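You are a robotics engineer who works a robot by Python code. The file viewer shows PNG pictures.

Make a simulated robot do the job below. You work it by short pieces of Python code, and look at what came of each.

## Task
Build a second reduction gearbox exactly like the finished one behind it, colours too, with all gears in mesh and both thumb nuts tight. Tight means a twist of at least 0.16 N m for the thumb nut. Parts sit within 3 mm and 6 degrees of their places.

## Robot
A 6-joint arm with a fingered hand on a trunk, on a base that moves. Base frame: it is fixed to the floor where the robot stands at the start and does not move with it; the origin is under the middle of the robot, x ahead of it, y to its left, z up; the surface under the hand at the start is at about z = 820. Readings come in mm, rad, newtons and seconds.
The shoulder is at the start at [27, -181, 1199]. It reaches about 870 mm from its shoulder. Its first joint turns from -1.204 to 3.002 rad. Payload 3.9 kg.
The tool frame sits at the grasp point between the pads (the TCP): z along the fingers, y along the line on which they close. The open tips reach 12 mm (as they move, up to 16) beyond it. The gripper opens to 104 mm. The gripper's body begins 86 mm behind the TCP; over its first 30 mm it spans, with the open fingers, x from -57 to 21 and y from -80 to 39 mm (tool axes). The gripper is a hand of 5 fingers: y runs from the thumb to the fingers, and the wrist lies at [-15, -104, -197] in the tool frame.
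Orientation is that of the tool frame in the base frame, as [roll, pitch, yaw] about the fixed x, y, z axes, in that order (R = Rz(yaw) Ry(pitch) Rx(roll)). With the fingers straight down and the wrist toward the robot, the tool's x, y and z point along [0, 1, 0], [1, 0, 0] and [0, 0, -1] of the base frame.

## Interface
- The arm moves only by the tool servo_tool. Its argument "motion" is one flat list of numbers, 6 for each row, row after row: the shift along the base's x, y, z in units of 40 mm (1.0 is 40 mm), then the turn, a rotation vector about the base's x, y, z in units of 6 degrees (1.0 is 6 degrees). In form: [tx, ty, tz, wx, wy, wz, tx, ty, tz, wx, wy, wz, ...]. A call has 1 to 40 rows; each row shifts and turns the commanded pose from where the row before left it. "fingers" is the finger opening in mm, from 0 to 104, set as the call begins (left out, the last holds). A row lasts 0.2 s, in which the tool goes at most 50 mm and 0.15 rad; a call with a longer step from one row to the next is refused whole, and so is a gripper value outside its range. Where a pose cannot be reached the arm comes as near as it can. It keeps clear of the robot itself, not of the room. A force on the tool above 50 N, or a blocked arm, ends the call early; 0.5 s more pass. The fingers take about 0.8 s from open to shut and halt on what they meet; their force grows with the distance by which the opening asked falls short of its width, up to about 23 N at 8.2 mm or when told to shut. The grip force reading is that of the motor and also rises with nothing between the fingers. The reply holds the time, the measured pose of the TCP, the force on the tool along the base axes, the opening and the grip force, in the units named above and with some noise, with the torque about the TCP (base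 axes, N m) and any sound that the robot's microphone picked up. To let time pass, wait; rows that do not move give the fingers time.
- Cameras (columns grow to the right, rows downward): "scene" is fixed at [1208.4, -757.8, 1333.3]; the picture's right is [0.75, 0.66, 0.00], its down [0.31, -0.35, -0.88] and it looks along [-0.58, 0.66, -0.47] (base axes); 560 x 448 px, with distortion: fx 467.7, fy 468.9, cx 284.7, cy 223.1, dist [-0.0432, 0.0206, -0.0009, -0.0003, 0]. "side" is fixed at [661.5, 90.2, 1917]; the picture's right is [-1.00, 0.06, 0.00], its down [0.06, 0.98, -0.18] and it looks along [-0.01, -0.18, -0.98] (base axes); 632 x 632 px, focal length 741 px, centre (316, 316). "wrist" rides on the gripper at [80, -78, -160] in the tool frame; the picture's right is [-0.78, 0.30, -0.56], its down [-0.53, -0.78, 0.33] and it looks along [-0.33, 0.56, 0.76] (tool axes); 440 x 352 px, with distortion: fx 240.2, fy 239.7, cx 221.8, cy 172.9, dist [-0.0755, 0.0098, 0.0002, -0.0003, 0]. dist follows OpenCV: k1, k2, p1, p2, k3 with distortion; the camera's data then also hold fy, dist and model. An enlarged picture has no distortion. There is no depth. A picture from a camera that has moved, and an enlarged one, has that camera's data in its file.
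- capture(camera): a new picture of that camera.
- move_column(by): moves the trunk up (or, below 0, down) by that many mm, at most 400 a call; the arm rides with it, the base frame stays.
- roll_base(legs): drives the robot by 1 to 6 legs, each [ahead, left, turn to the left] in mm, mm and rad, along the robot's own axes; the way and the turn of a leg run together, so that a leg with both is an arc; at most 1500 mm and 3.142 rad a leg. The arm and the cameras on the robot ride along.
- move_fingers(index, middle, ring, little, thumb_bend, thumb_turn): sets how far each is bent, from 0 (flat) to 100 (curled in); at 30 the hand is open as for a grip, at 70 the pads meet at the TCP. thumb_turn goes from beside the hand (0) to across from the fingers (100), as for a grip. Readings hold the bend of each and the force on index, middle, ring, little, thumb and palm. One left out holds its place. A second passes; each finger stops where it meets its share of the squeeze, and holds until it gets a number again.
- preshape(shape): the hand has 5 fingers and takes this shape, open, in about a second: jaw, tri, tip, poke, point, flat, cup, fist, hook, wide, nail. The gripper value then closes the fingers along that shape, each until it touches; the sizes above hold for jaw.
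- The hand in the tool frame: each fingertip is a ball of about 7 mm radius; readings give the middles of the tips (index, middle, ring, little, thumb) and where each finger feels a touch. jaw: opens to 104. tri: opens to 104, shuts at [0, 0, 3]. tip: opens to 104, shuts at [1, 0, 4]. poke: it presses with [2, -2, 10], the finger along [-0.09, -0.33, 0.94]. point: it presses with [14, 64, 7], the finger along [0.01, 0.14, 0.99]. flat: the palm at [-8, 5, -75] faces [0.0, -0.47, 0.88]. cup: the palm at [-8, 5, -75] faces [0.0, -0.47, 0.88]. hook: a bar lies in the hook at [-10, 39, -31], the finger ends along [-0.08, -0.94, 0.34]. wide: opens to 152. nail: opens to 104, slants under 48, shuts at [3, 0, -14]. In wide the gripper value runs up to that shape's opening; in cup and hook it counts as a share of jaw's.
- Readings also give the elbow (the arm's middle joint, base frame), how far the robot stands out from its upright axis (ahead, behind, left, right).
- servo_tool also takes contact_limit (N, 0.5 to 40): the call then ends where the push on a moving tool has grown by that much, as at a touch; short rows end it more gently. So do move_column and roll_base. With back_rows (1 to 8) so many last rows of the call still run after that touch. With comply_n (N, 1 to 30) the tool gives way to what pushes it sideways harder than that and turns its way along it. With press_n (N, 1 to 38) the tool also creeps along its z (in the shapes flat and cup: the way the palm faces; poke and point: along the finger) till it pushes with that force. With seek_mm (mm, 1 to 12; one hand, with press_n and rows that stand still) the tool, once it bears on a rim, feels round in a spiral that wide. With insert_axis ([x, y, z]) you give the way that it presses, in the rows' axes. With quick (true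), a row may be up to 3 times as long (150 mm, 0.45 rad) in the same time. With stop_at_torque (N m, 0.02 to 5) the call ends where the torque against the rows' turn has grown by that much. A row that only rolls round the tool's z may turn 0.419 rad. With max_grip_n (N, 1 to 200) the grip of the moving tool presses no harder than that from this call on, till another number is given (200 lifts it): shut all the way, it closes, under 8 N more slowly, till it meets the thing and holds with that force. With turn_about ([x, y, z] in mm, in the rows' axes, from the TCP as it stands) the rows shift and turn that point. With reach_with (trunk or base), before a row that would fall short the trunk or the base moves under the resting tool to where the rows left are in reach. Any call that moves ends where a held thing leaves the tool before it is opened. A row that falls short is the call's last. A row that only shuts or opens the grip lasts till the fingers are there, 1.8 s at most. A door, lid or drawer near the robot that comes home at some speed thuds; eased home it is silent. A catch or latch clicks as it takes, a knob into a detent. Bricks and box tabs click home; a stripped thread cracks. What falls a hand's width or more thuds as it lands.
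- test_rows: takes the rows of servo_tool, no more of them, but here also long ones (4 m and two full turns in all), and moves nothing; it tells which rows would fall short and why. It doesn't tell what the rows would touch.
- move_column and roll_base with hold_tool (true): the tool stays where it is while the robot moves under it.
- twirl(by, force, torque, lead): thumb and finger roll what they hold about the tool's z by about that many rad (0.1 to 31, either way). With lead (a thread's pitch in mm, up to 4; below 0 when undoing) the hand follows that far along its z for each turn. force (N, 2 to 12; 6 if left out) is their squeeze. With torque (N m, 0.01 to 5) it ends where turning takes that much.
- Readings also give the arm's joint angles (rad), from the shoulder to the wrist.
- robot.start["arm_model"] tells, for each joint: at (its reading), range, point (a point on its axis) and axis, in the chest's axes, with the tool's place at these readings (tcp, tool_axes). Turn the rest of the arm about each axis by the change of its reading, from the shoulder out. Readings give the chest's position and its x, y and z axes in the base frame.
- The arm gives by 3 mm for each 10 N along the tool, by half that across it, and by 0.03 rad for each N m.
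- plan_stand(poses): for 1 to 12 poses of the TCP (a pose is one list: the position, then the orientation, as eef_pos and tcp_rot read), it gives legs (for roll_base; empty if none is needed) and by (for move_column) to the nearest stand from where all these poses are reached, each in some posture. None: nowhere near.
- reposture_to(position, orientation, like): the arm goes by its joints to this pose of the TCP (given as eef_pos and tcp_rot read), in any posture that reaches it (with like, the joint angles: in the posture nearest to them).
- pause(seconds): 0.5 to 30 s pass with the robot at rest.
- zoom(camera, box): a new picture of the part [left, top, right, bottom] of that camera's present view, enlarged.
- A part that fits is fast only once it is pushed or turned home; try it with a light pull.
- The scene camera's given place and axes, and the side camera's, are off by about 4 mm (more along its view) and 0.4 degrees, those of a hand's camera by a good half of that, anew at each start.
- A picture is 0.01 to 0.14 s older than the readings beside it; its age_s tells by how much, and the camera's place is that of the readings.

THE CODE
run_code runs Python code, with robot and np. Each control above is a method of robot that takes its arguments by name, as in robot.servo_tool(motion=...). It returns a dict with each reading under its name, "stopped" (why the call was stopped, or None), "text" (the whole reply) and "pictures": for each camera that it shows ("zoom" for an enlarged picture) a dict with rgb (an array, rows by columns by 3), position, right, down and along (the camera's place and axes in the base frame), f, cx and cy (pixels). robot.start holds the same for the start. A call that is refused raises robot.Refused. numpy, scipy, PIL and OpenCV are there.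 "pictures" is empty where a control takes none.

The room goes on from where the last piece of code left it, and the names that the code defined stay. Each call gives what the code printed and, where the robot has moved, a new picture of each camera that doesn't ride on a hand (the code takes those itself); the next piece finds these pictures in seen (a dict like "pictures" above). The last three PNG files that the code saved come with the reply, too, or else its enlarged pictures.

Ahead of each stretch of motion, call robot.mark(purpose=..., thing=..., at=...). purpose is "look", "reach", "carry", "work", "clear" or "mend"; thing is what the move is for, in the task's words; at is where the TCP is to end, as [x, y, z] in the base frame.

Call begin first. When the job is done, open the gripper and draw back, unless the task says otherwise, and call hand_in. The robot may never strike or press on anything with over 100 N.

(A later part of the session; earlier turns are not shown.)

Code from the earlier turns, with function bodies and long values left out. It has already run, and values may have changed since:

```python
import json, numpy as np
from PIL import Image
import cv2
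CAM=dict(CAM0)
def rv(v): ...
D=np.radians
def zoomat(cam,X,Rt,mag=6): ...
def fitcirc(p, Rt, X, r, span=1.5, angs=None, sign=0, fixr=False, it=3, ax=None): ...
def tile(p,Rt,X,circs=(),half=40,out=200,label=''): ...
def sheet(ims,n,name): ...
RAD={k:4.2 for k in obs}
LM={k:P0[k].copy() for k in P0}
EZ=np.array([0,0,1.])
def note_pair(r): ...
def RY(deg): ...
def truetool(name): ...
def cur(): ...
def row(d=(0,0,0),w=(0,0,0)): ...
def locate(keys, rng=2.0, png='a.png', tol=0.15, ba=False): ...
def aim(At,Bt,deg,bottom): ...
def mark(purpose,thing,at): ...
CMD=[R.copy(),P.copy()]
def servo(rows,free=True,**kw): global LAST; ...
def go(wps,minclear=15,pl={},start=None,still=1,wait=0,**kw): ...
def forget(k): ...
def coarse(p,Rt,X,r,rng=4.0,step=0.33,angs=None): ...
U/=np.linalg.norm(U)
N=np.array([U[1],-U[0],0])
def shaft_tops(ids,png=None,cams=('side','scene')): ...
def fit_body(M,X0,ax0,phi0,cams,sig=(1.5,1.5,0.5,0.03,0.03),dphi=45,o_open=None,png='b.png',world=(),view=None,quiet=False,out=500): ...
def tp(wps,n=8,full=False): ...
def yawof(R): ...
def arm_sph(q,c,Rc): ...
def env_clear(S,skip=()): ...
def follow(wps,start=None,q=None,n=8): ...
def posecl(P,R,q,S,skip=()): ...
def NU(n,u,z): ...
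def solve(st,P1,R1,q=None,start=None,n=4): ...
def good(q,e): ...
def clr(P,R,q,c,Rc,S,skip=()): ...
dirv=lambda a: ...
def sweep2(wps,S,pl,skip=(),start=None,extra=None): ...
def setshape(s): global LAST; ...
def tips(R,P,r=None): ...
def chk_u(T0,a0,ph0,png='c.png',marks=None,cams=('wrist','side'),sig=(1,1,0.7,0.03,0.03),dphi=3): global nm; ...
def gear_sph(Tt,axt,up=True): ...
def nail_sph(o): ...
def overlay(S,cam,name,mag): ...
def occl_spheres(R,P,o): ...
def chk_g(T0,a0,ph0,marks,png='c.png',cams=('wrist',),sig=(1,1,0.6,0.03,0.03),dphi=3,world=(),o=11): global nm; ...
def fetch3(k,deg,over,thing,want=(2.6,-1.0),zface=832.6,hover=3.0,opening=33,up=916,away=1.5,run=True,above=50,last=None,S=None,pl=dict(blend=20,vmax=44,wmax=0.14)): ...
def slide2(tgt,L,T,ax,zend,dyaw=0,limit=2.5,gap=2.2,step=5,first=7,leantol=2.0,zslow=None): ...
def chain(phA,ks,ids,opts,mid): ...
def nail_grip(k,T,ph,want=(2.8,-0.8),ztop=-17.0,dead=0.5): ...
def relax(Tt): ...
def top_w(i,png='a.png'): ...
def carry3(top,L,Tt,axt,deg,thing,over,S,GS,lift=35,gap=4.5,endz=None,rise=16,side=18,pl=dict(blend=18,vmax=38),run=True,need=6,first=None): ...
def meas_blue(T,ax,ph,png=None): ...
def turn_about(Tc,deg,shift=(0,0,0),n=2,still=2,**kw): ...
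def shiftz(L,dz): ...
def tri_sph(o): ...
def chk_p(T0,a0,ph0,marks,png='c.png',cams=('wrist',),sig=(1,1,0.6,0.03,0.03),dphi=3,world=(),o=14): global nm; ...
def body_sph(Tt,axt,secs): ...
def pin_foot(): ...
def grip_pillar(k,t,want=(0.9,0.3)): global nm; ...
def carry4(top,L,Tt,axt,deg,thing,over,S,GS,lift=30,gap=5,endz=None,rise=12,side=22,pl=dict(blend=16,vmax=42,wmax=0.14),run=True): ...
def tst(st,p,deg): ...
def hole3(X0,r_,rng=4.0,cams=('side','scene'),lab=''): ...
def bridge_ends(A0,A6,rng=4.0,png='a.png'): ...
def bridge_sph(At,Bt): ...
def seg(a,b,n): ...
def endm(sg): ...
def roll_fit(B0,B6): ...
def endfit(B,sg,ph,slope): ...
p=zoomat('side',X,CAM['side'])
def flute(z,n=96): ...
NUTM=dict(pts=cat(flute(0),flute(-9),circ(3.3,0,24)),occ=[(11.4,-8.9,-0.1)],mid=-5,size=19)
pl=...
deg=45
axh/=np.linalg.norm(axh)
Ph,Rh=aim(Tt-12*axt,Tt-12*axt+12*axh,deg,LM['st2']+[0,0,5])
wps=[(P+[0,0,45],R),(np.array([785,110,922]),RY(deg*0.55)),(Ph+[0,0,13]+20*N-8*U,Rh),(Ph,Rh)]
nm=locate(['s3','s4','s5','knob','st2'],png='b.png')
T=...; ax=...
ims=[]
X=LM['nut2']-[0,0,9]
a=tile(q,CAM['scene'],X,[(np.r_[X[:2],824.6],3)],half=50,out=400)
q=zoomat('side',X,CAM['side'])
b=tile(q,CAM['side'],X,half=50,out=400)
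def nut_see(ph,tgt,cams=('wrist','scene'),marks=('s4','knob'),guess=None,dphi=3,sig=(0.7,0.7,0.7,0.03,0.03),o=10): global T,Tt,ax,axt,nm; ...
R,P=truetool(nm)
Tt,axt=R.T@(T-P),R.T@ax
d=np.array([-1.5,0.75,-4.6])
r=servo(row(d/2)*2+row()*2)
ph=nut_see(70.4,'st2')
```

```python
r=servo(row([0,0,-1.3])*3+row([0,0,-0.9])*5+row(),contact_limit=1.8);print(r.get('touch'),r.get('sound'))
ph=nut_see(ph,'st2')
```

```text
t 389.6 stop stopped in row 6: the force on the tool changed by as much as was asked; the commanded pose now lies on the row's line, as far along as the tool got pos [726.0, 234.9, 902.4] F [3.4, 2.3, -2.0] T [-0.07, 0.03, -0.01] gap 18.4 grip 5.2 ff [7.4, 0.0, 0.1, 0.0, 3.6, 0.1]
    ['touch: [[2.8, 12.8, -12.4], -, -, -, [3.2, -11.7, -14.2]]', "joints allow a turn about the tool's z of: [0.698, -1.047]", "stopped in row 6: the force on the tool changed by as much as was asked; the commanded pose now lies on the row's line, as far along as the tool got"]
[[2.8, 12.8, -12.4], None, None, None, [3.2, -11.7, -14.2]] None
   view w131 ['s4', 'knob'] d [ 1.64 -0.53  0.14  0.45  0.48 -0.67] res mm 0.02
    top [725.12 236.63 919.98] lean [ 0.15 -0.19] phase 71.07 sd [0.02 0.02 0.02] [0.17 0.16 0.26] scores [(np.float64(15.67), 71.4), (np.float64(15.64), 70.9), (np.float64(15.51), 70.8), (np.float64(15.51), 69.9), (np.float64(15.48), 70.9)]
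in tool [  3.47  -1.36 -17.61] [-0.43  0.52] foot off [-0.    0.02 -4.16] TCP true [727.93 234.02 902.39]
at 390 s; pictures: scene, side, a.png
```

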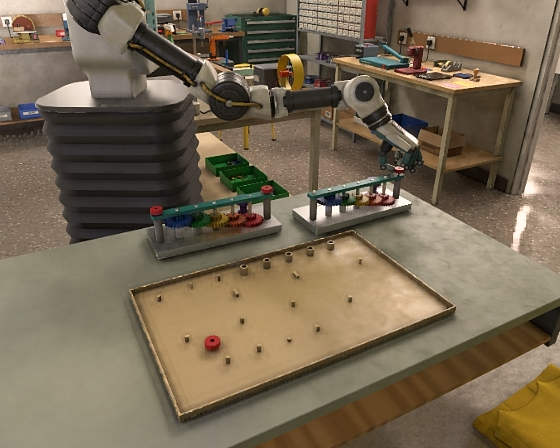

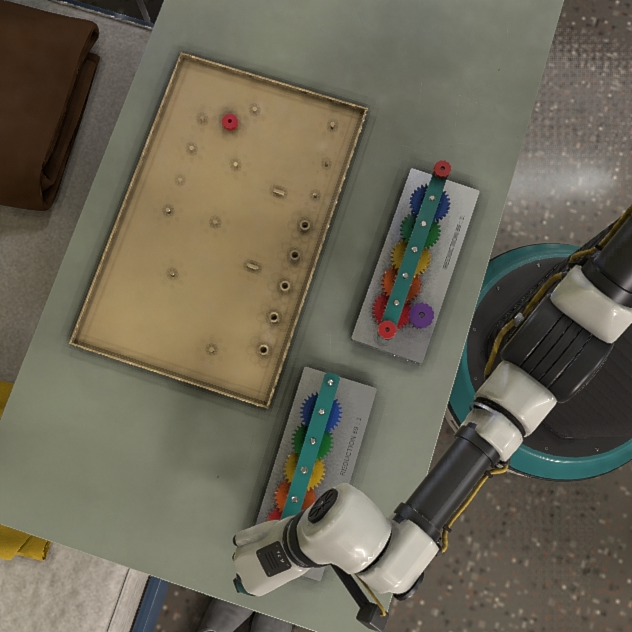

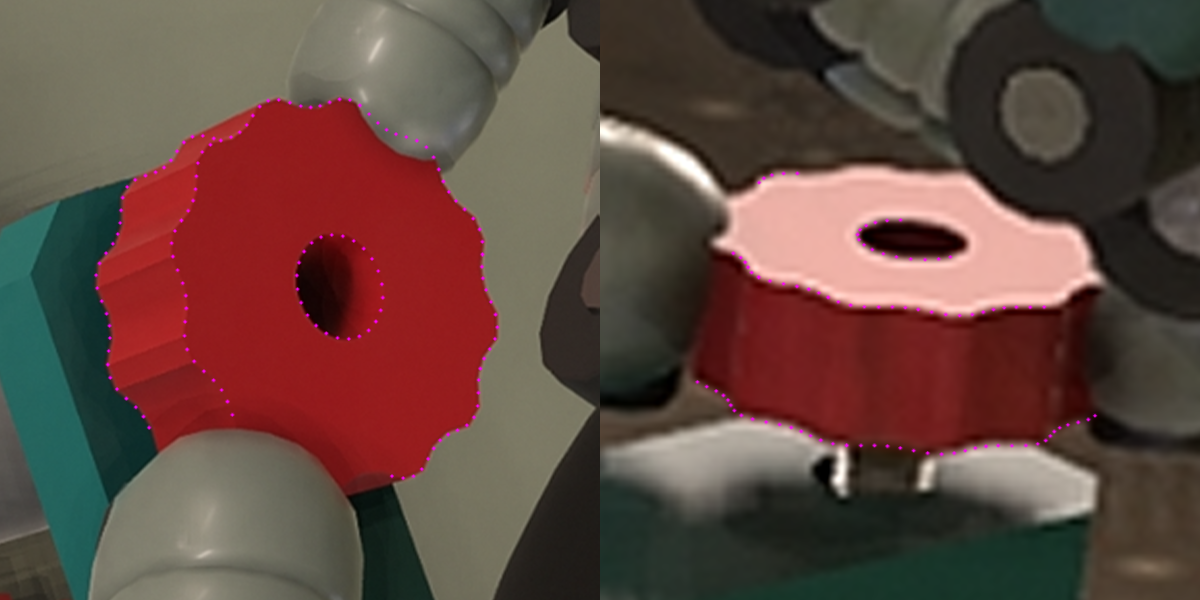

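```python
mark('work','thumb nut',cur()[1]-[0,0,3.2])
R,P=CMD
r=servo(row(0.6*R[:,1]),fingers=18,max_grip_n=200)
r=robot.twirl(by=26,lead=1.0,force=6,torque=0.22);LAST=r;note_pair(r);CMD[0],CMD[1]=cur();print(r['text'])
p=zoomat('scene',LM['st2'],CAM['scene']);Image.fromarray(tile(p,CAM['scene'],LM['st2'],half=90,out=600)).save('b.png')
```

```text
t 390.7 stop None pos [727.0, 234.5, 902.2] F [1.2, -0.2, 0.0] T [-0.01, -0.02, 0.0] gap 18.8 grip 0.0 ff [1.7, 0.1, 0.1, 0.0, 1.4, 0.0]
    ['touch: [[3.1, 11.3, -12.8], -, -, -, [2.9, -12.3, -14.1]]', "joints allow a turn about the tool's z of: [0.698, -1.047]"]
    meas-cmd [-0.14 -0.34  0.22] [ 0.98 -1.84  0.13]
Traceback (most recent call last):
  File "code224", line 4, in <module>
    r=robot.twirl(by=26,lead=1.0,force=6,torque=0.22);LAST=r;note_pair(r);CMD[0],CMD[1]=cur();print(r['text'])
Refused: the controller broke the call off; the robot may have moved
at 479 s; pictures: scene, side
```

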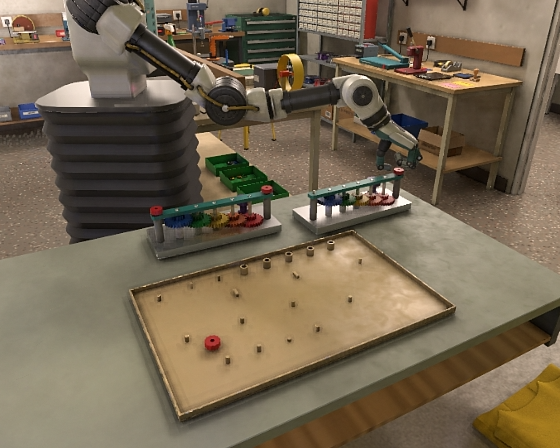

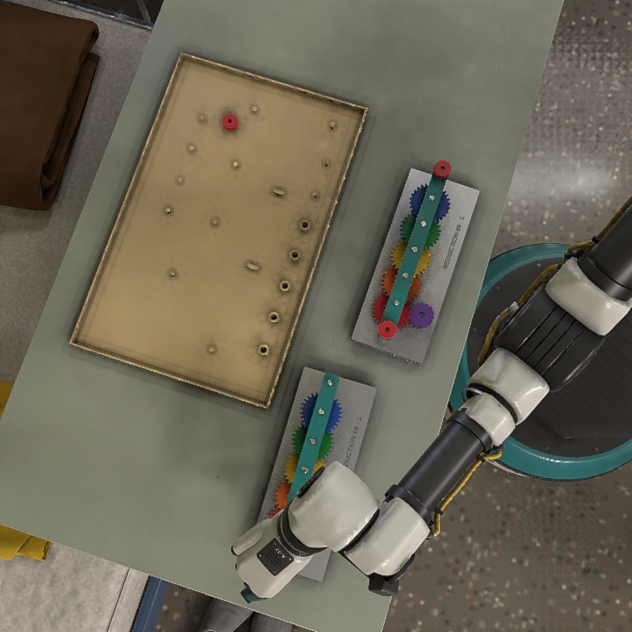

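```python
r=robot.pause(seconds=0.5);LAST=r;print(r['text']);CMD[0],CMD[1]=cur();print(yawof(CMD[0]))
p=zoomat('scene',LM['st2'],CAM['scene']);Image.fromarray(tile(p,CAM['scene'],LM['st2'],half=110,out=600)).save('b.png')
w=robot.capture(camera='wrist')['pictures']['wrist'];Image.fromarray(cv2.resize(w['rgb'],None,fx=2,fy=2,interpolation=cv2.INTER_CUBIC)).save('c.png')
ph=nut_see(15,'st2',guess=[725.1,236.65,917.5],dphi=15,sig=(0.3,0.3,1.5,0.005,0.005),o=14)
```

```text
clock: 479.6
eef_pos: [721.9, 233.1, 906.4]
tcp_rot: [3.124, 0.009, 2.269]
ft_force: [2.3, 4.5, 1.9]
mean force: [1.78, 3.92, 1.99]
ft_torque: [0.01, 0.01, 0.02]
finger_gap: 27.4
grasp_force: 0.0
shape: nail
bend: [71.0, 93.0, 95.0, 96.0, 50.0, 100.0]
finger forces: [5.1, 0.0, 0.1, 0.0, 0.1, 0.0]
fingertips: [[2.2, 21.6, -12.4], [-7.9, -4.0, -47.3], [-24.8, -6.9, -55.8], [-36.6, -7.6, -61.0], [1.7, -21.1, -14.8]]
touch: [[1.4, 17.2, -8.0], -, -, -, -]
joint angles: [0.806, -0.098, 0.0, 0.958, -0.129, -1.087, 0.075]
elbow: [384.3, -14.2, 1078.0]
trunk travel left (down, up): [-389.0, 68.0]
robot x, y, heading: [86.0, -77.9, 0.71]
stands out: [748.0, 312.0, 284.0, 294.0]
chest position: [67.7, -93.7, 1285.1]
chest axes: [[0.7581, 0.652, -0.0159], [-0.652, 0.7582, 0.0012], [0.0128, 0.0094, 0.9999]]
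60.58451968238529
   view w132 ['s4', 'knob'] d [ 1.02  0.6   0.7  -0.52  2.02  2.69] res mm 0.22
    top [724.48 236.78 916.67] lean [ 0.01 -0.18] phase 8.62 sd [0.02 0.02 0.02] [0.11 0.11 0.25] scores [(np.float64(15.11), 8.3), (np.float64(15.1), 8.5), (np.float64(15.1), 8.5), (np.float64(15.06), 8.7), (np.float64(15.03), 8.0)]
in tool [ 2.42  3.33 -9.29] [-0.71  1.05] foot off [-0.61  0.17 -7.47] TCP true [723.68 232.84 907.34]
at 480 s; pictures: scene, side, b.png, c.png, a.png
```

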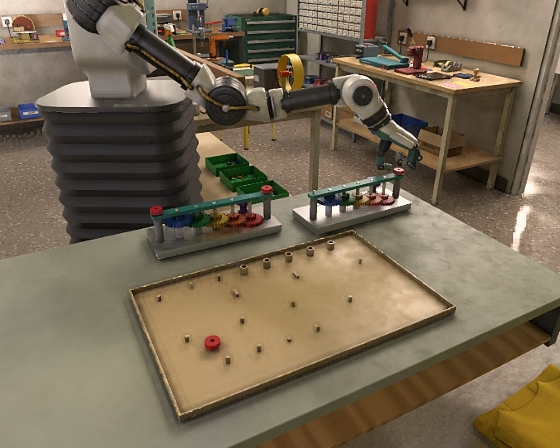

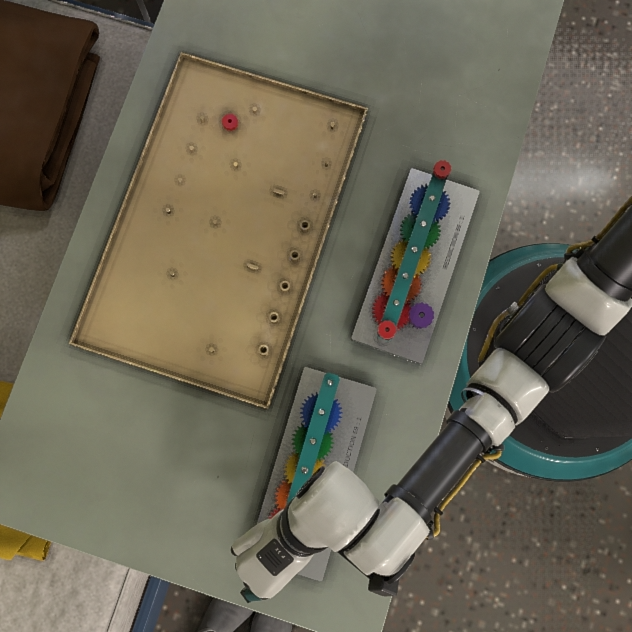

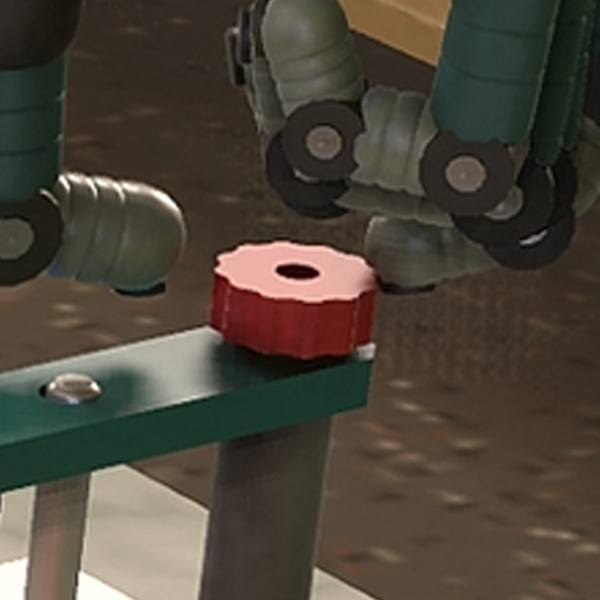

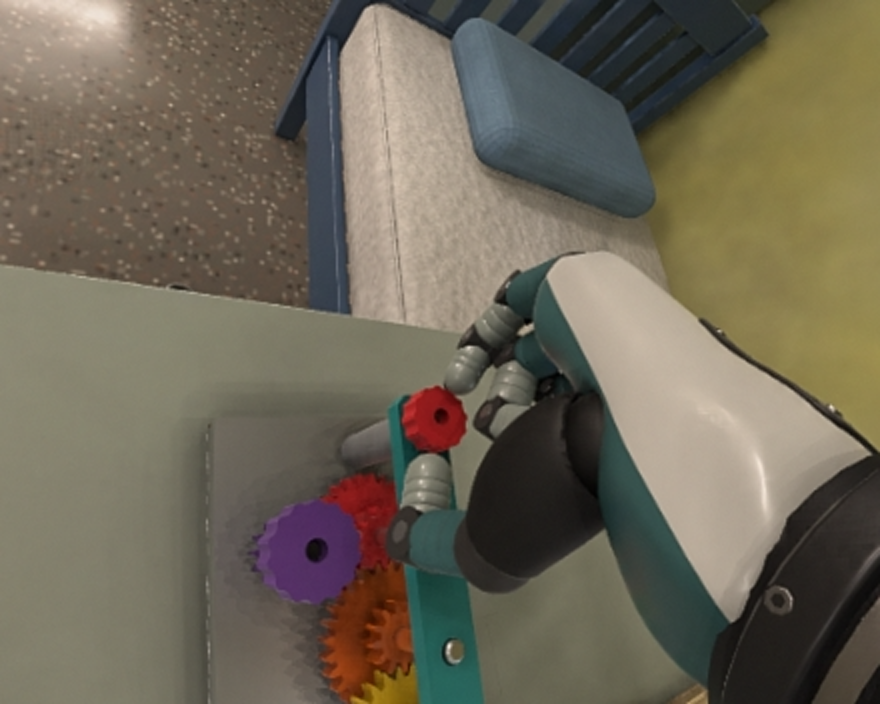

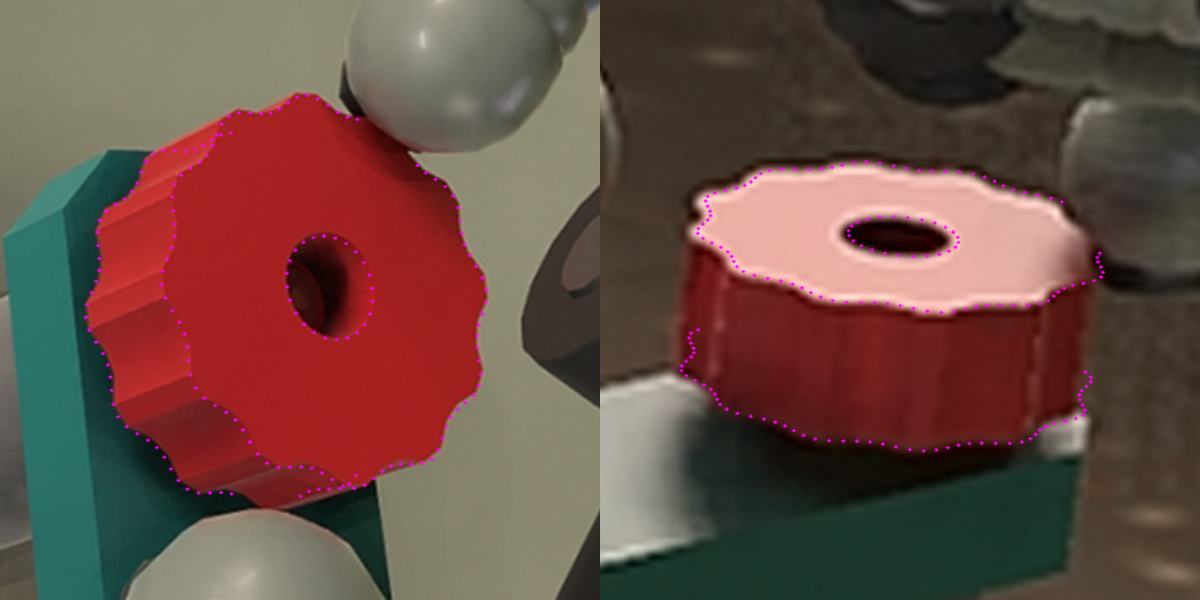

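```python
old={k:LM[k].copy() for k in ['s1','s2','s3','s4','s5','st1','st2','knob']}
for k in ['st1','s1','s2','s3']:
    X0=LM[k];p=zoomat('side',X0,CAM['side']);Xc=coarse(p,CAM['side'],X0,RAD[k],3);X,r_,e=fitcirc(p,CAM['side'],Xc,RAD[k],span=0.45,fixr=True);print(k,X-X0,e)
for k in ['st1','s1','s2','s3','s4','s5']:
    X0=LM[k];p=zoomat('scene',X0,CAM['scene']);Xc=coarse(p,CAM['scene'],X0,RAD[k],3);X,r_,e=fitcirc(p,CAM['scene'],Xc,RAD[k],span=0.45,fixr=True)
    rgt=np.array([0.9,0.43,0]);print('scene',k,round((X-X0)@rgt,2),e)
p=robot.zoom(camera='scene',box=[290,150,420,254])['pictures']['zoom'];Image.fromarray(cv2.resize(p['rgb'],None,fx=2,fy=2,interpolation=cv2.INTER_CUBIC)).save('a.png')
p=robot.zoom(camera='side',box=[250,355,400,505])['pictures']['zoom'];Image.fromarray(p['rgb']).save('b.png')
```

```text
st1 [0.16 0.15 0.  ] 0.09176084520174499
s1 [-0.02  0.4   0.  ] 0.15265664890048464
s2 [-0.32  0.45  0.  ] 0.15760167514169987
s3 [-0.48  0.45  0.  ] 0.10332494363187243
scene st1 0.29 0.10523869683902108
scene s1 0.19 0.19886950204578208
scene s2 -0.06 0.14627835777266301
scene s3 -0.18 0.15586215695547367
scene s4 -0.51 0.14056871330929682
scene s5 -1.44 0.26517273224919946
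at 480 s; pictures: a.png, b.png
```

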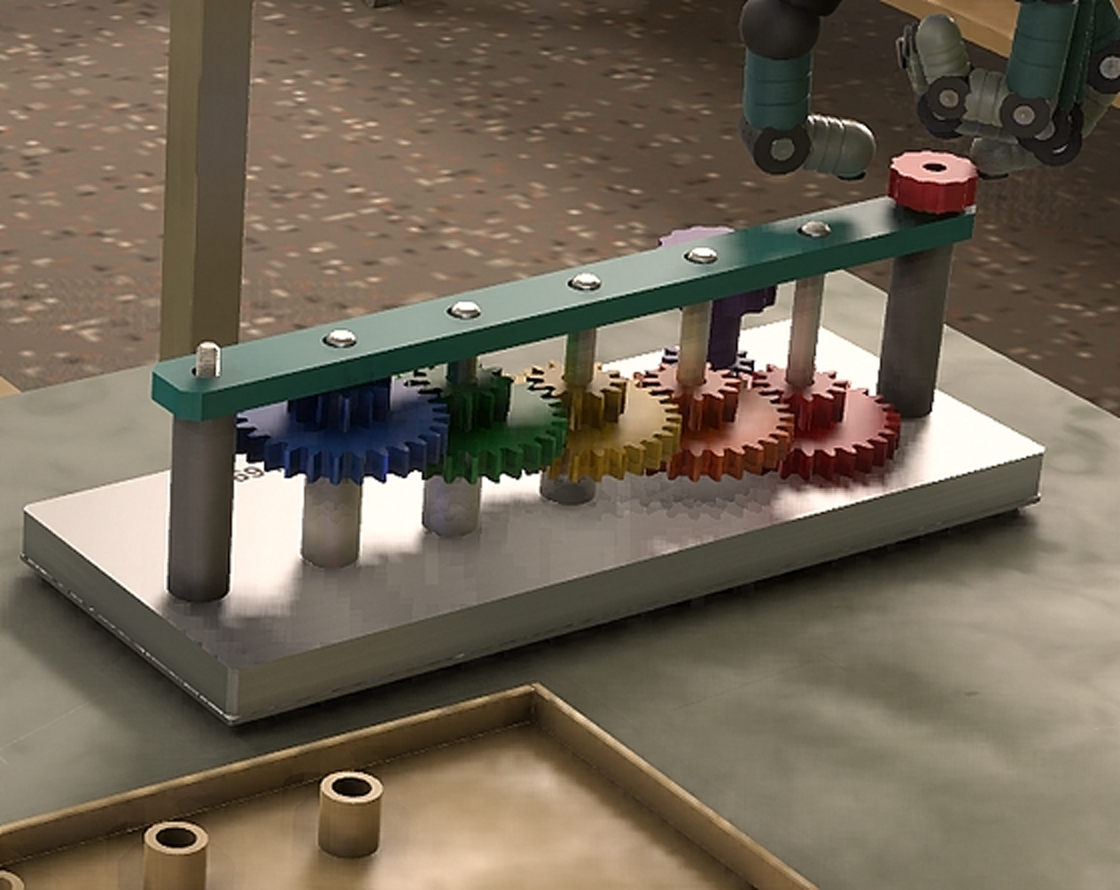

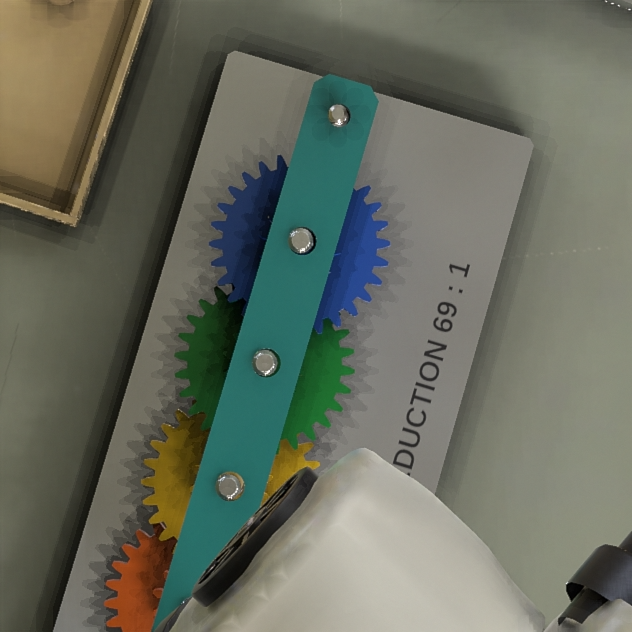

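```python
def move_plate(a0,a1,b0,b1):
    an=np.arctan2(*(b1-a1)[[1,0]])-np.arctan2(*(b0-a0)[[1,0]]);Q=rv([0,0,an]);m0,m1=(a0+b0)/2,(a1+b1)/2
    f=lambda X:np.r_[(m1+Q@(X-m0))[:2],X[2]]
    for k in ['s1','s2','s3','s4','s5','st1','st2','knob','pin','h1','h2','h3','h4','h5']: LM[k]=f(LM[k])
    print('plate turned',np.degrees(an),'st1',LM['st1'],'st2',LM['st2'])
move_plate(LM['st1'].copy(),LM['st1']+[0.16,0.15,0],LM['s3'].copy(),LM['s3']+[-0.48,0.45,0])
ph=nut_see(8.6,'st2',guess=np.r_[LM['st2'][:2],916.7],dphi=2,sig=(0.5,0.5,0.3,0.005,0.005),o=14)
Rtr,Ptr=truetool(nm);Rm,Pm=cur();OFF=Pm-Ptr;print('meas-true',OFF)
deg=(ph+15+20.56)%30+60;Rg=RY(deg);G=T-Rg@np.array([2.9,-0.8,-17.8])+OFF;print(deg,G,G-Pm)
wps=[(np.r_[G[:2],Pm[2]],RY((deg+60)/2)),(G,Rg)]
pl=dict(blend=3,vmax=5,wmax=0.1);sweep2(wps,nail_sph(17),pl,skip=['st2'])
print(tp(wps+[(G,RY(12))],n=6))
```

```text
plate turned 0.3280357361405219 st1 [638.11   7.07 912.23] st2 [723.94 237.32 912.13]
   view w133 ['s4', 'knob'] d [ 0.27  0.56  0.51 -0.32  0.64  0.81] res mm 0.08
    top [723.74 237.3  916.44] lean [ 0.09 -0.09] phase 8.97 sd [0.02 0.02 0.01] [0.1  0.1  0.22] scores [(np.float64(15.59), 8.4), (np.float64(15.49), 7.8), (np.float64(15.49), 8.9), (np.float64(15.46), 8.2), (np.float64(15.46), 8.8)]
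in tool [ 2.45  3.41 -9.44] [-0.69  1.09] foot off [-0.22 -0.   -7.69] TCP true [722.9  233.27 906.96]
meas-true [-0.72  0.24 -0.09]
74.52966490106324 [725.83 236.48 898.55] [ 3.66  2.96 -8.32]
4 hand (1.0, 'bb22', 7, 3) arm (138.0, 'model', 14, 3) qmin [ 0.84 -0.07  0.85 -0.04 -1.08 -0.23] qmax [ 0.88 -0.04  0.91  0.12 -1.07 -0.02] dq 0.09 every row is in reach
ok
at 480 s; pictures: scene, side, a.png
```

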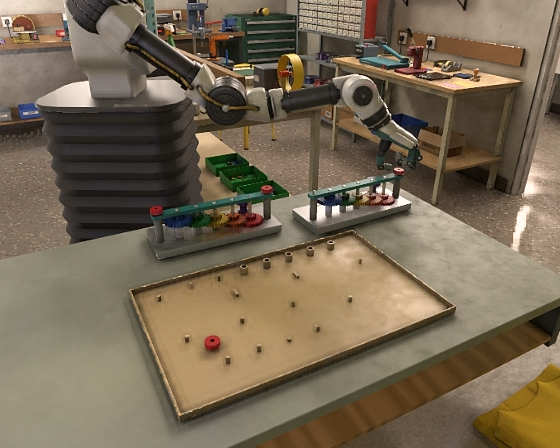

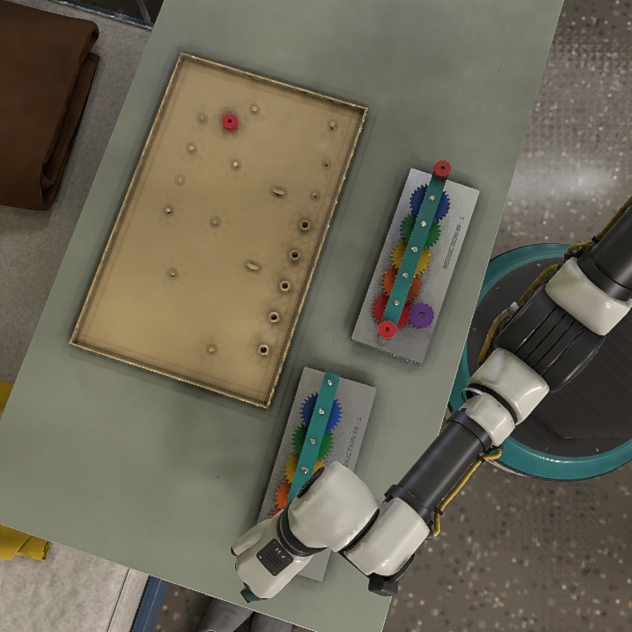

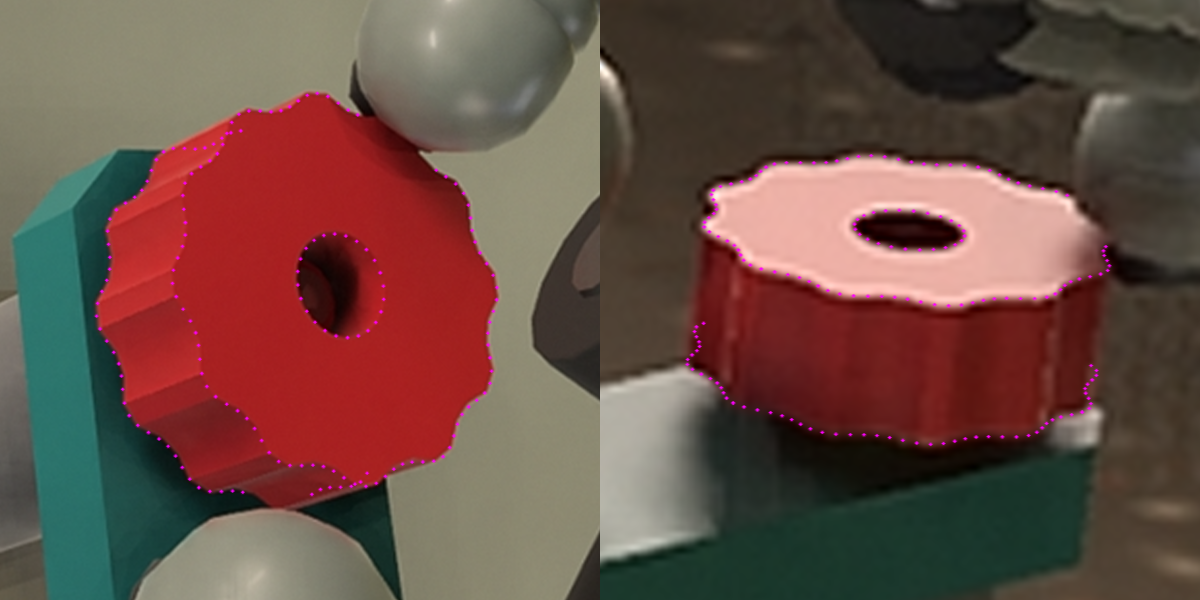

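```python
mark('mend','thumb nut',G)
G=G+[0,0,0.9]
wps=[(np.r_[G[:2],Pm[2]+0.5],RY((deg+60)/2)),(G,Rg)]
r=go(wps,pl=pl,wait=1,still=2,fingers=34,minclear=10);print(r['fingertips'],r.get('touch'))
ph=nut_see(9,'st2',guess=np.r_[LM['st2'][:2],916.5],dphi=2,sig=(0.5,0.5,0.3,0.005,0.005),o=17)
```

```text
t 482.2 stop None pos [725.0, 235.0, 897.7] F [0.0, 0.4, 0.4] T [-0.01, 0.0, 0.0] gap 34.0 grip 0.1 ff [0.0, 0.1, 0.0, 0.0, 0.1, 0.1]
    ['mean force: [-0.21, 0.01, -0.32]', "joints allow a turn about the tool's z of: [1.047, -0.524]"]
    meas-cmd [-0.98 -1.47 -2.03] [-6.29  1.17 -9.23]
   rows 7 margin 0.33 clear 138 off [-0.98 -1.47 -2.03] [-6.29  1.17 -9.23]
[[2.4, 23.3, -14.0], [-7.9, -4.0, -47.3], [-24.8, -6.9, -55.8], [-36.6, -7.6, -61.0], [1.9, -24.8, -15.2]] None
   view w134 ['s4', 'knob'] d [ 0.78 -0.05  0.16 -0.01  0.71  0.29] res mm 0.04
    top [723.74 237.22 916.37] lean [ 0.23 -0.02] phase 9.32 sd [0.02 0.02 0.02] [0.11 0.11 0.22] scores [(np.float64(15.6), 9.0), (np.float64(15.59), 8.3), (np.float64(15.58), 9.1), (np.float64(15.57), 8.9), (np.float64(15.56), 9.1)]
in tool [  2.75   0.67 -18.84] [-0.42 -0.25] foot off [-0.24 -0.1  -7.77] TCP true [725.53 234.9  897.54]
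at 482 s; pictures: scene, side, a.png
```

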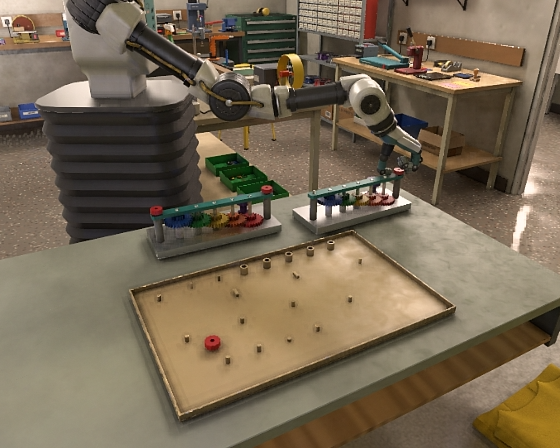

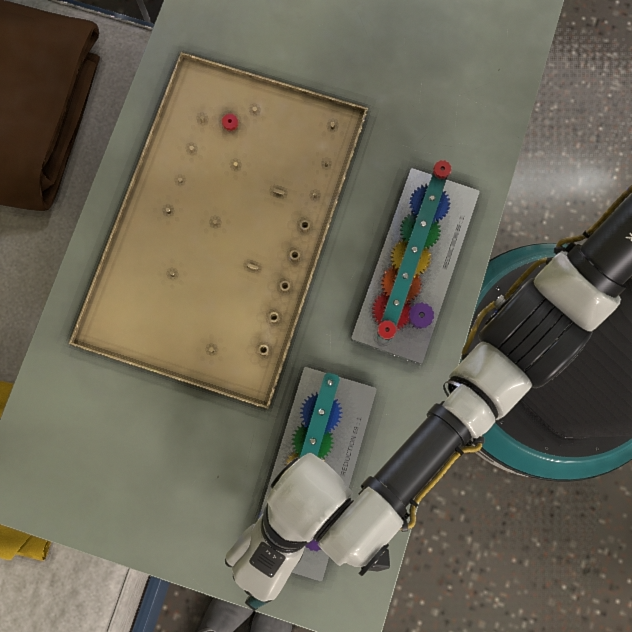

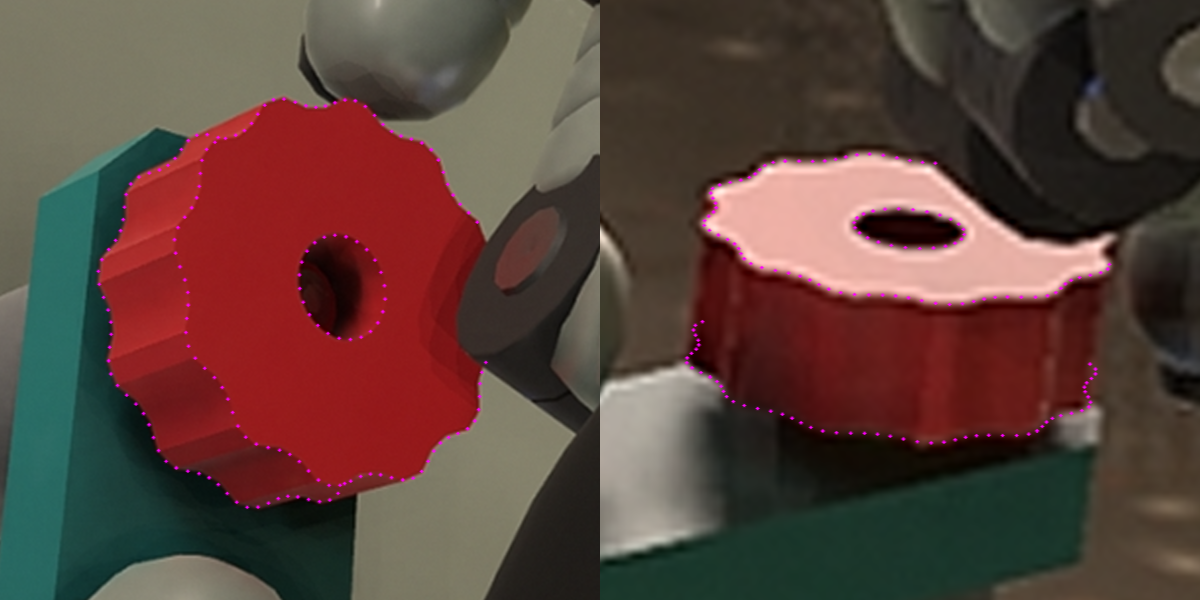

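```python
R,P=CMD
mark('work','thumb nut',P)
r=servo(row(1.0*R[:,1]+[0,0,0.8])+row()*4,fingers=0,max_grip_n=16);print(r['fingertips'],r.get('touch'))
ph=nut_see(9,'st2',guess=np.r_[LM['st2'][:2],916.4],dphi=2,sig=(0.5,0.5,0.3,0.005,0.005),o=9)
def twist(deg,n,lim=None,still=2,shift=(0,0,0),**kw):
    R,P=cur();c=R@np.array([Tt[0],Tt[1],-14.0])
    if lim: kw['stop_at_torque']=lim
    r=robot.servo_tool(motion=row(np.array(shift)/n,[0,0,-D(deg)/n])*n+row()*still,turn_about=[float(v) for v in c],**kw)
    global LAST;LAST=r;CMD[0],CMD[1]=cur();R,P=cur();F=np.array(r.get('mean force',r['ft_force']));c=R@np.array([Tt[0],Tt[1],-14.0])/1000
    print('yaw %.1f'%yawof(R),'Tz',r['ft_torque'][2],'about nut %.3f'%(r['ft_torque'][2]-np.cross(c,F)[2]),'F tool',R.T@F,'gap',r['finger_gap'],r['finger forces'],'tips',r['fingertips'][0],r['fingertips'][4],r.get('touch'),r['stopped'],r.get('sound'))
    return r
if np.linalg.norm(r['mean force'])<6:
    r=twist(9,3,lim=0.22)
    ph=nut_see(ph-3,'st2',guess=np.r_[LM['st2'][:2],916.4],dphi=8,sig=(0.5,0.5,0.3,0.005,0.005),o=9)
```

```text
t 483.7 stop None pos [725.7, 236.5, 899.6] F [1.0, 1.9, -0.3] T [-0.07, 0.07, -0.02] gap 18.7 grip 16.4 ff [15.5, 0.0, 0.0, 0.0, 12.4, 0.0]
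    ['mean force: [0.9, 0.97, 0.08]', 'touch: [[2.1, 12.0, -13.0], -, -, -, [2.4, -11.7, -12.2]]', "joints allow a turn about the tool's z of: [1.047, -0.524]"]
    meas-cmd [ 0.31 -0.78  0.08] [-5.43  0.23 -7.65]
[[3.2, 17.2, -14.6], [-7.8, -4.0, -52.1], [-24.6, -7.3, -59.4], [-35.6, -7.9, -64.6], [3.5, -16.9, -15.6]] [[2.1, 12.0, -13.0], None, None, None, [2.4, -11.7, -12.2]]
   view w135 ['s4', 'knob'] d [-0.33  0.78  0.91 -0.21  0.05  0.3 ] res mm 0.05
    top [723.97 237.36 916.43] lean [-0.12 -0.18] phase 9.26 sd [0.02 0.02 0.02] [0.14 0.13 0.26] scores [(np.float64(15.87), 10.2), (np.float64(15.86), 10.3), (np.float64(15.85), 10.0), (np.float64(15.85), 9.8), (np.float64(15.81), 9.7)]
in tool [  4.02  -0.58 -17.55] [-0.26 -0.53] foot off [ 0.05  0.08 -7.71] TCP true [727.54 235.3  898.9 ]
yaw 65.4 Tz 0.09 about nut 0.103 F tool [-0.28  3.27  0.04] gap 18.0 [17.2, 0.0, 0.0, 0.0, 12.4, 0.1] tips [3.3, 15.7, -12.3] [0.2, -17.3, -14.7] [[1.9, 11.8, -13.4], None, None, None, [-0.3, -12.0, -13.3]] None None
   view w136 ['s4', 'knob'] d [ 0.29  0.87  0.97 -0.16  0.26 -0.08] res mm 0.04
    top [723.88 237.35 916.4 ] lean [-0.17 -0.33] phase 8.46 sd [0.02 0.02 0.02] [0.13 0.13 0.26] scores [(np.float64(15.75), 8.1), (np.float64(15.73), 8.9), (np.float64(15.72), 8.8), (np.float64(15.72), 7.9), (np.float64(15.7), 8.9)]
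in tool [  3.27  -0.63 -17.38] [-0.08 -0.41] foot off [-0.02  0.1  -7.74] TCP true [726.61 235.46 899.01]
at 485 s; pictures: scene, side, a.png
```

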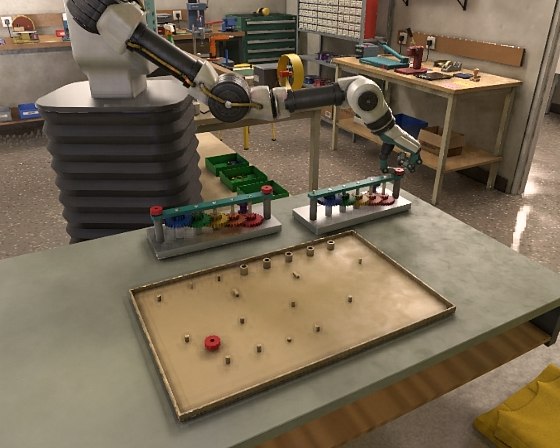

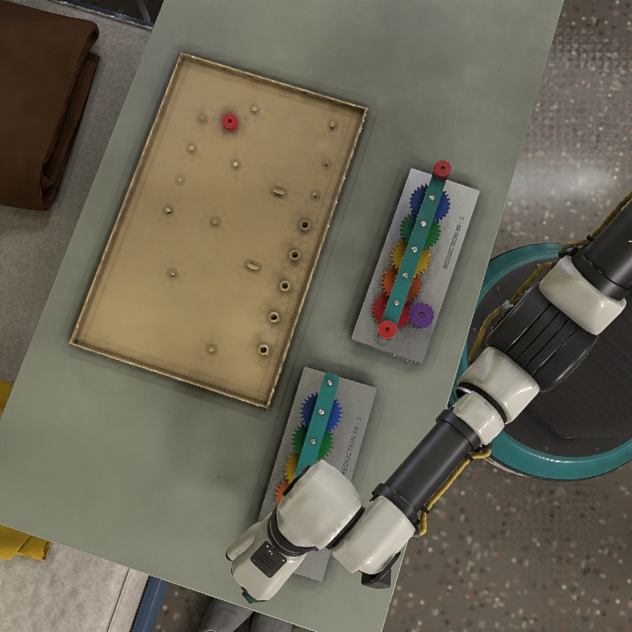

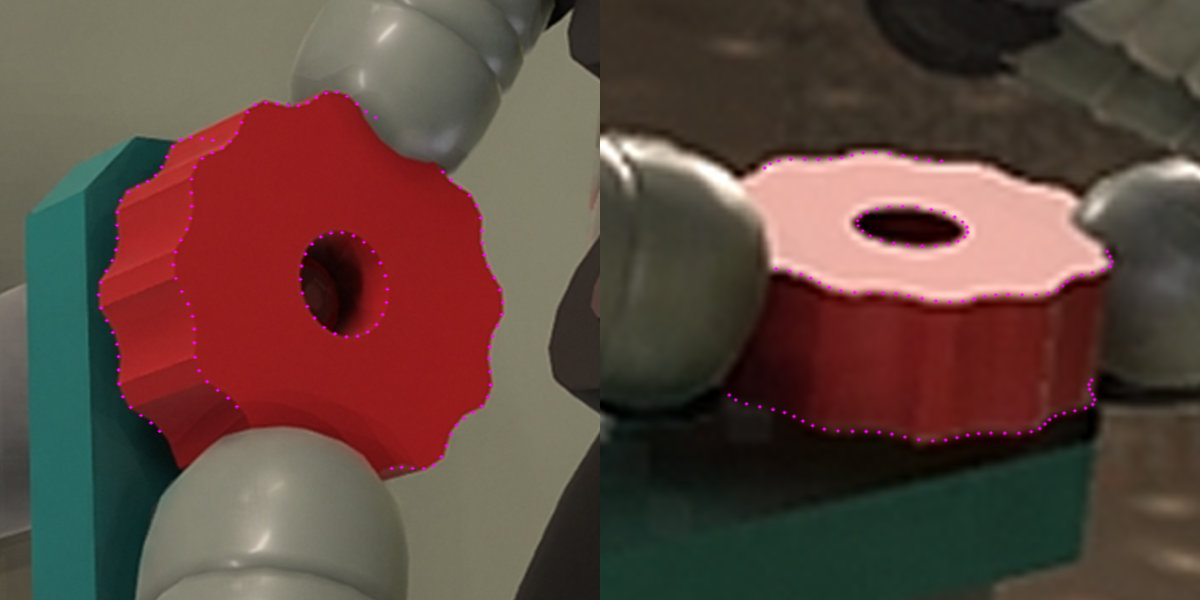

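```python
R,P=cur()
r=twist(10,4,lim=0.14,shift=0.4*R[:,1])
ph=nut_see(ph-2,'st2',guess=np.r_[LM['st2'][:2],916.4],dphi=8,sig=(0.5,0.5,0.3,0.005,0.005),o=9)
```

```text
yaw 55.6 Tz 0.17 about nut 0.169 F tool [ 0.7  -0.29 -2.06] gap 18.0 [17.6, 0.0, 0.1, 0.0, 16.6, 0.0] tips [3.0, 15.9, -13.5] [0.2, -17.3, -14.7] [[2.3, 12.5, -13.2], None, None, None, [2.5, -11.6, -12.1]] None None
   view w137 ['s4', 'knob'] d [ 0.65 -0.43  0.82  0.34  0.81  0.65] res mm 0.05
    top [723.82 237.4  916.35] lean [-0.03 -0.22] phase 0.78 sd [0.02 0.02 0.02] [0.14 0.13 0.25] scores [(np.float64(15.56), 0.7), (np.float64(15.53), 1.4), (np.float64(15.46), 1.5), (np.float64(15.36), 2.1), (np.float64(15.35), 2.2)]
in tool [  3.3  -0.9 -17.7] [-0.21 -0.43] foot off [-0.11  0.13 -7.78] TCP true [726.39 235.15 898.65]
at 486 s; pictures: scene, side, a.png
```

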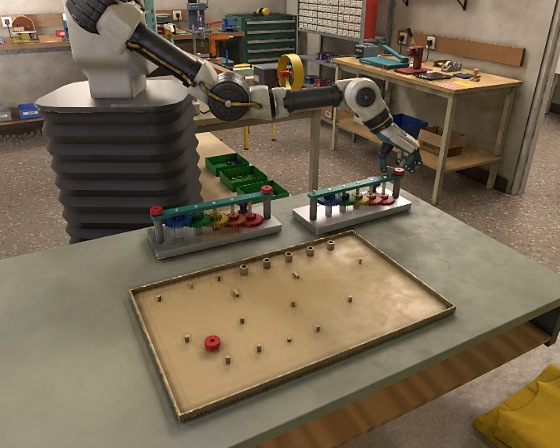

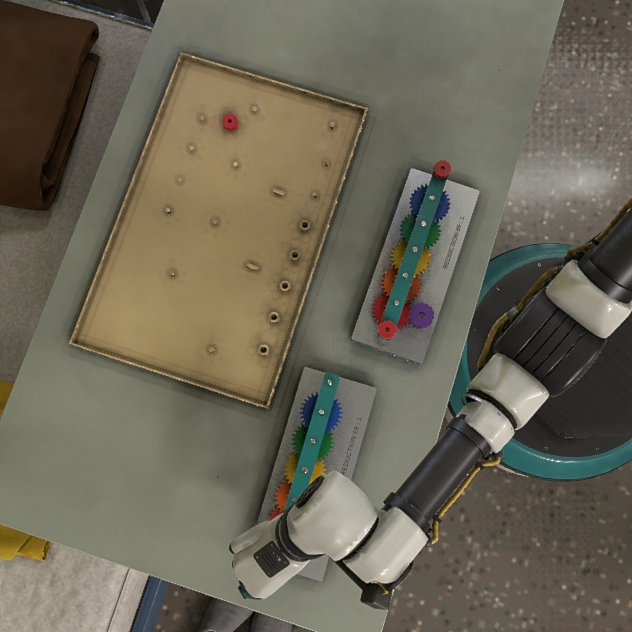

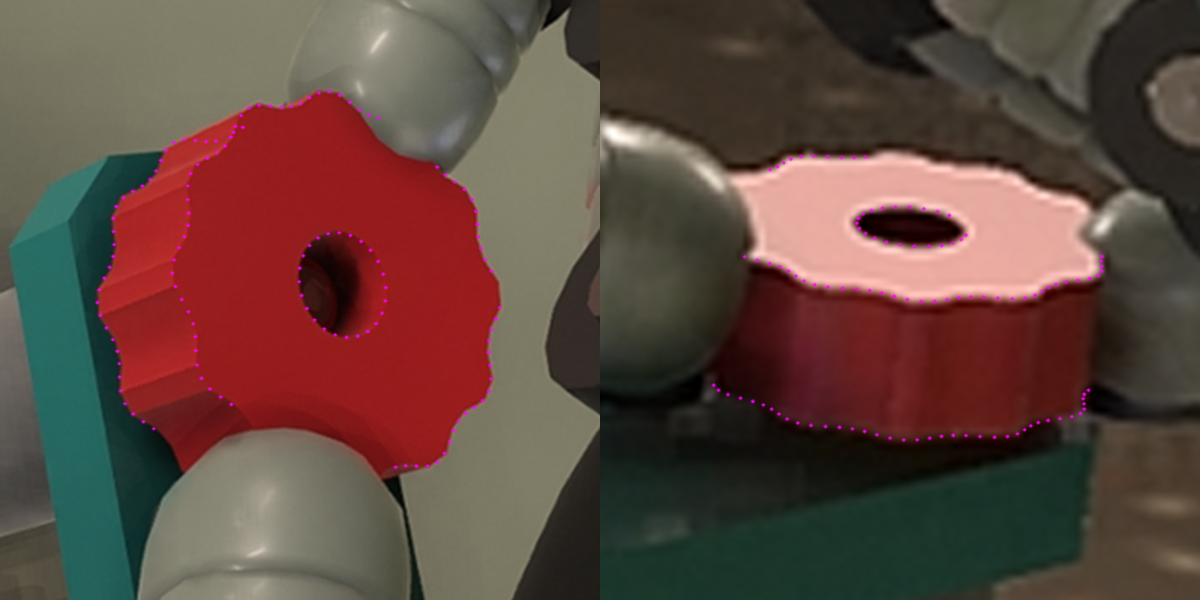

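```python
r=twist(12,5,lim=0.10)
ph=nut_see(ph-9,'st2',guess=np.r_[LM['st2'][:2],916.4],dphi=8,sig=(0.5,0.5,0.3,0.005,0.005),o=9)
def torq(n=3):
    v=[]
    for i in range(n):
        r=robot.pause(seconds=0.5);v.append(r['ft_torque'][2])
    print('Tz',v,np.mean(v).round(3));return np.mean(v)
torq()
```

```text
yaw 43.4 Tz 0.16 about nut 0.164 F tool [ 0.33  1.22 -1.68] gap 18.1 [18.5, 0.0, 0.0, 0.0, 15.9, 0.0] tips [3.0, 15.9, -13.5] [0.2, -17.3, -14.7] [[1.9, 12.2, -12.4], None, None, None, [1.7, -11.5, -11.8]] None None
   view w138 ['s4', 'knob'] d [0.1  0.   0.83 0.26 0.03 0.07] res mm 0.03
    top [723.88 237.39 916.34] lean [-0.02 -0.24] phase -11.80 sd [0.03 0.02 0.03] [0.17 0.15 0.27] scores [(np.float64(15.36), -12.8), (np.float64(15.35), -10.5), (np.float64(15.34), -13.2), (np.float64(15.33), -9.7), (np.float64(15.23), -9.5)]
in tool [  3.57  -0.8  -17.75] [-0.23 -0.15] foot off [-0.05  0.12 -7.79] TCP true [725.99 234.4  898.59]
Tz [0.17, 0.17, 0.18] 0.173
at 489 s; pictures: scene, side, a.png
```

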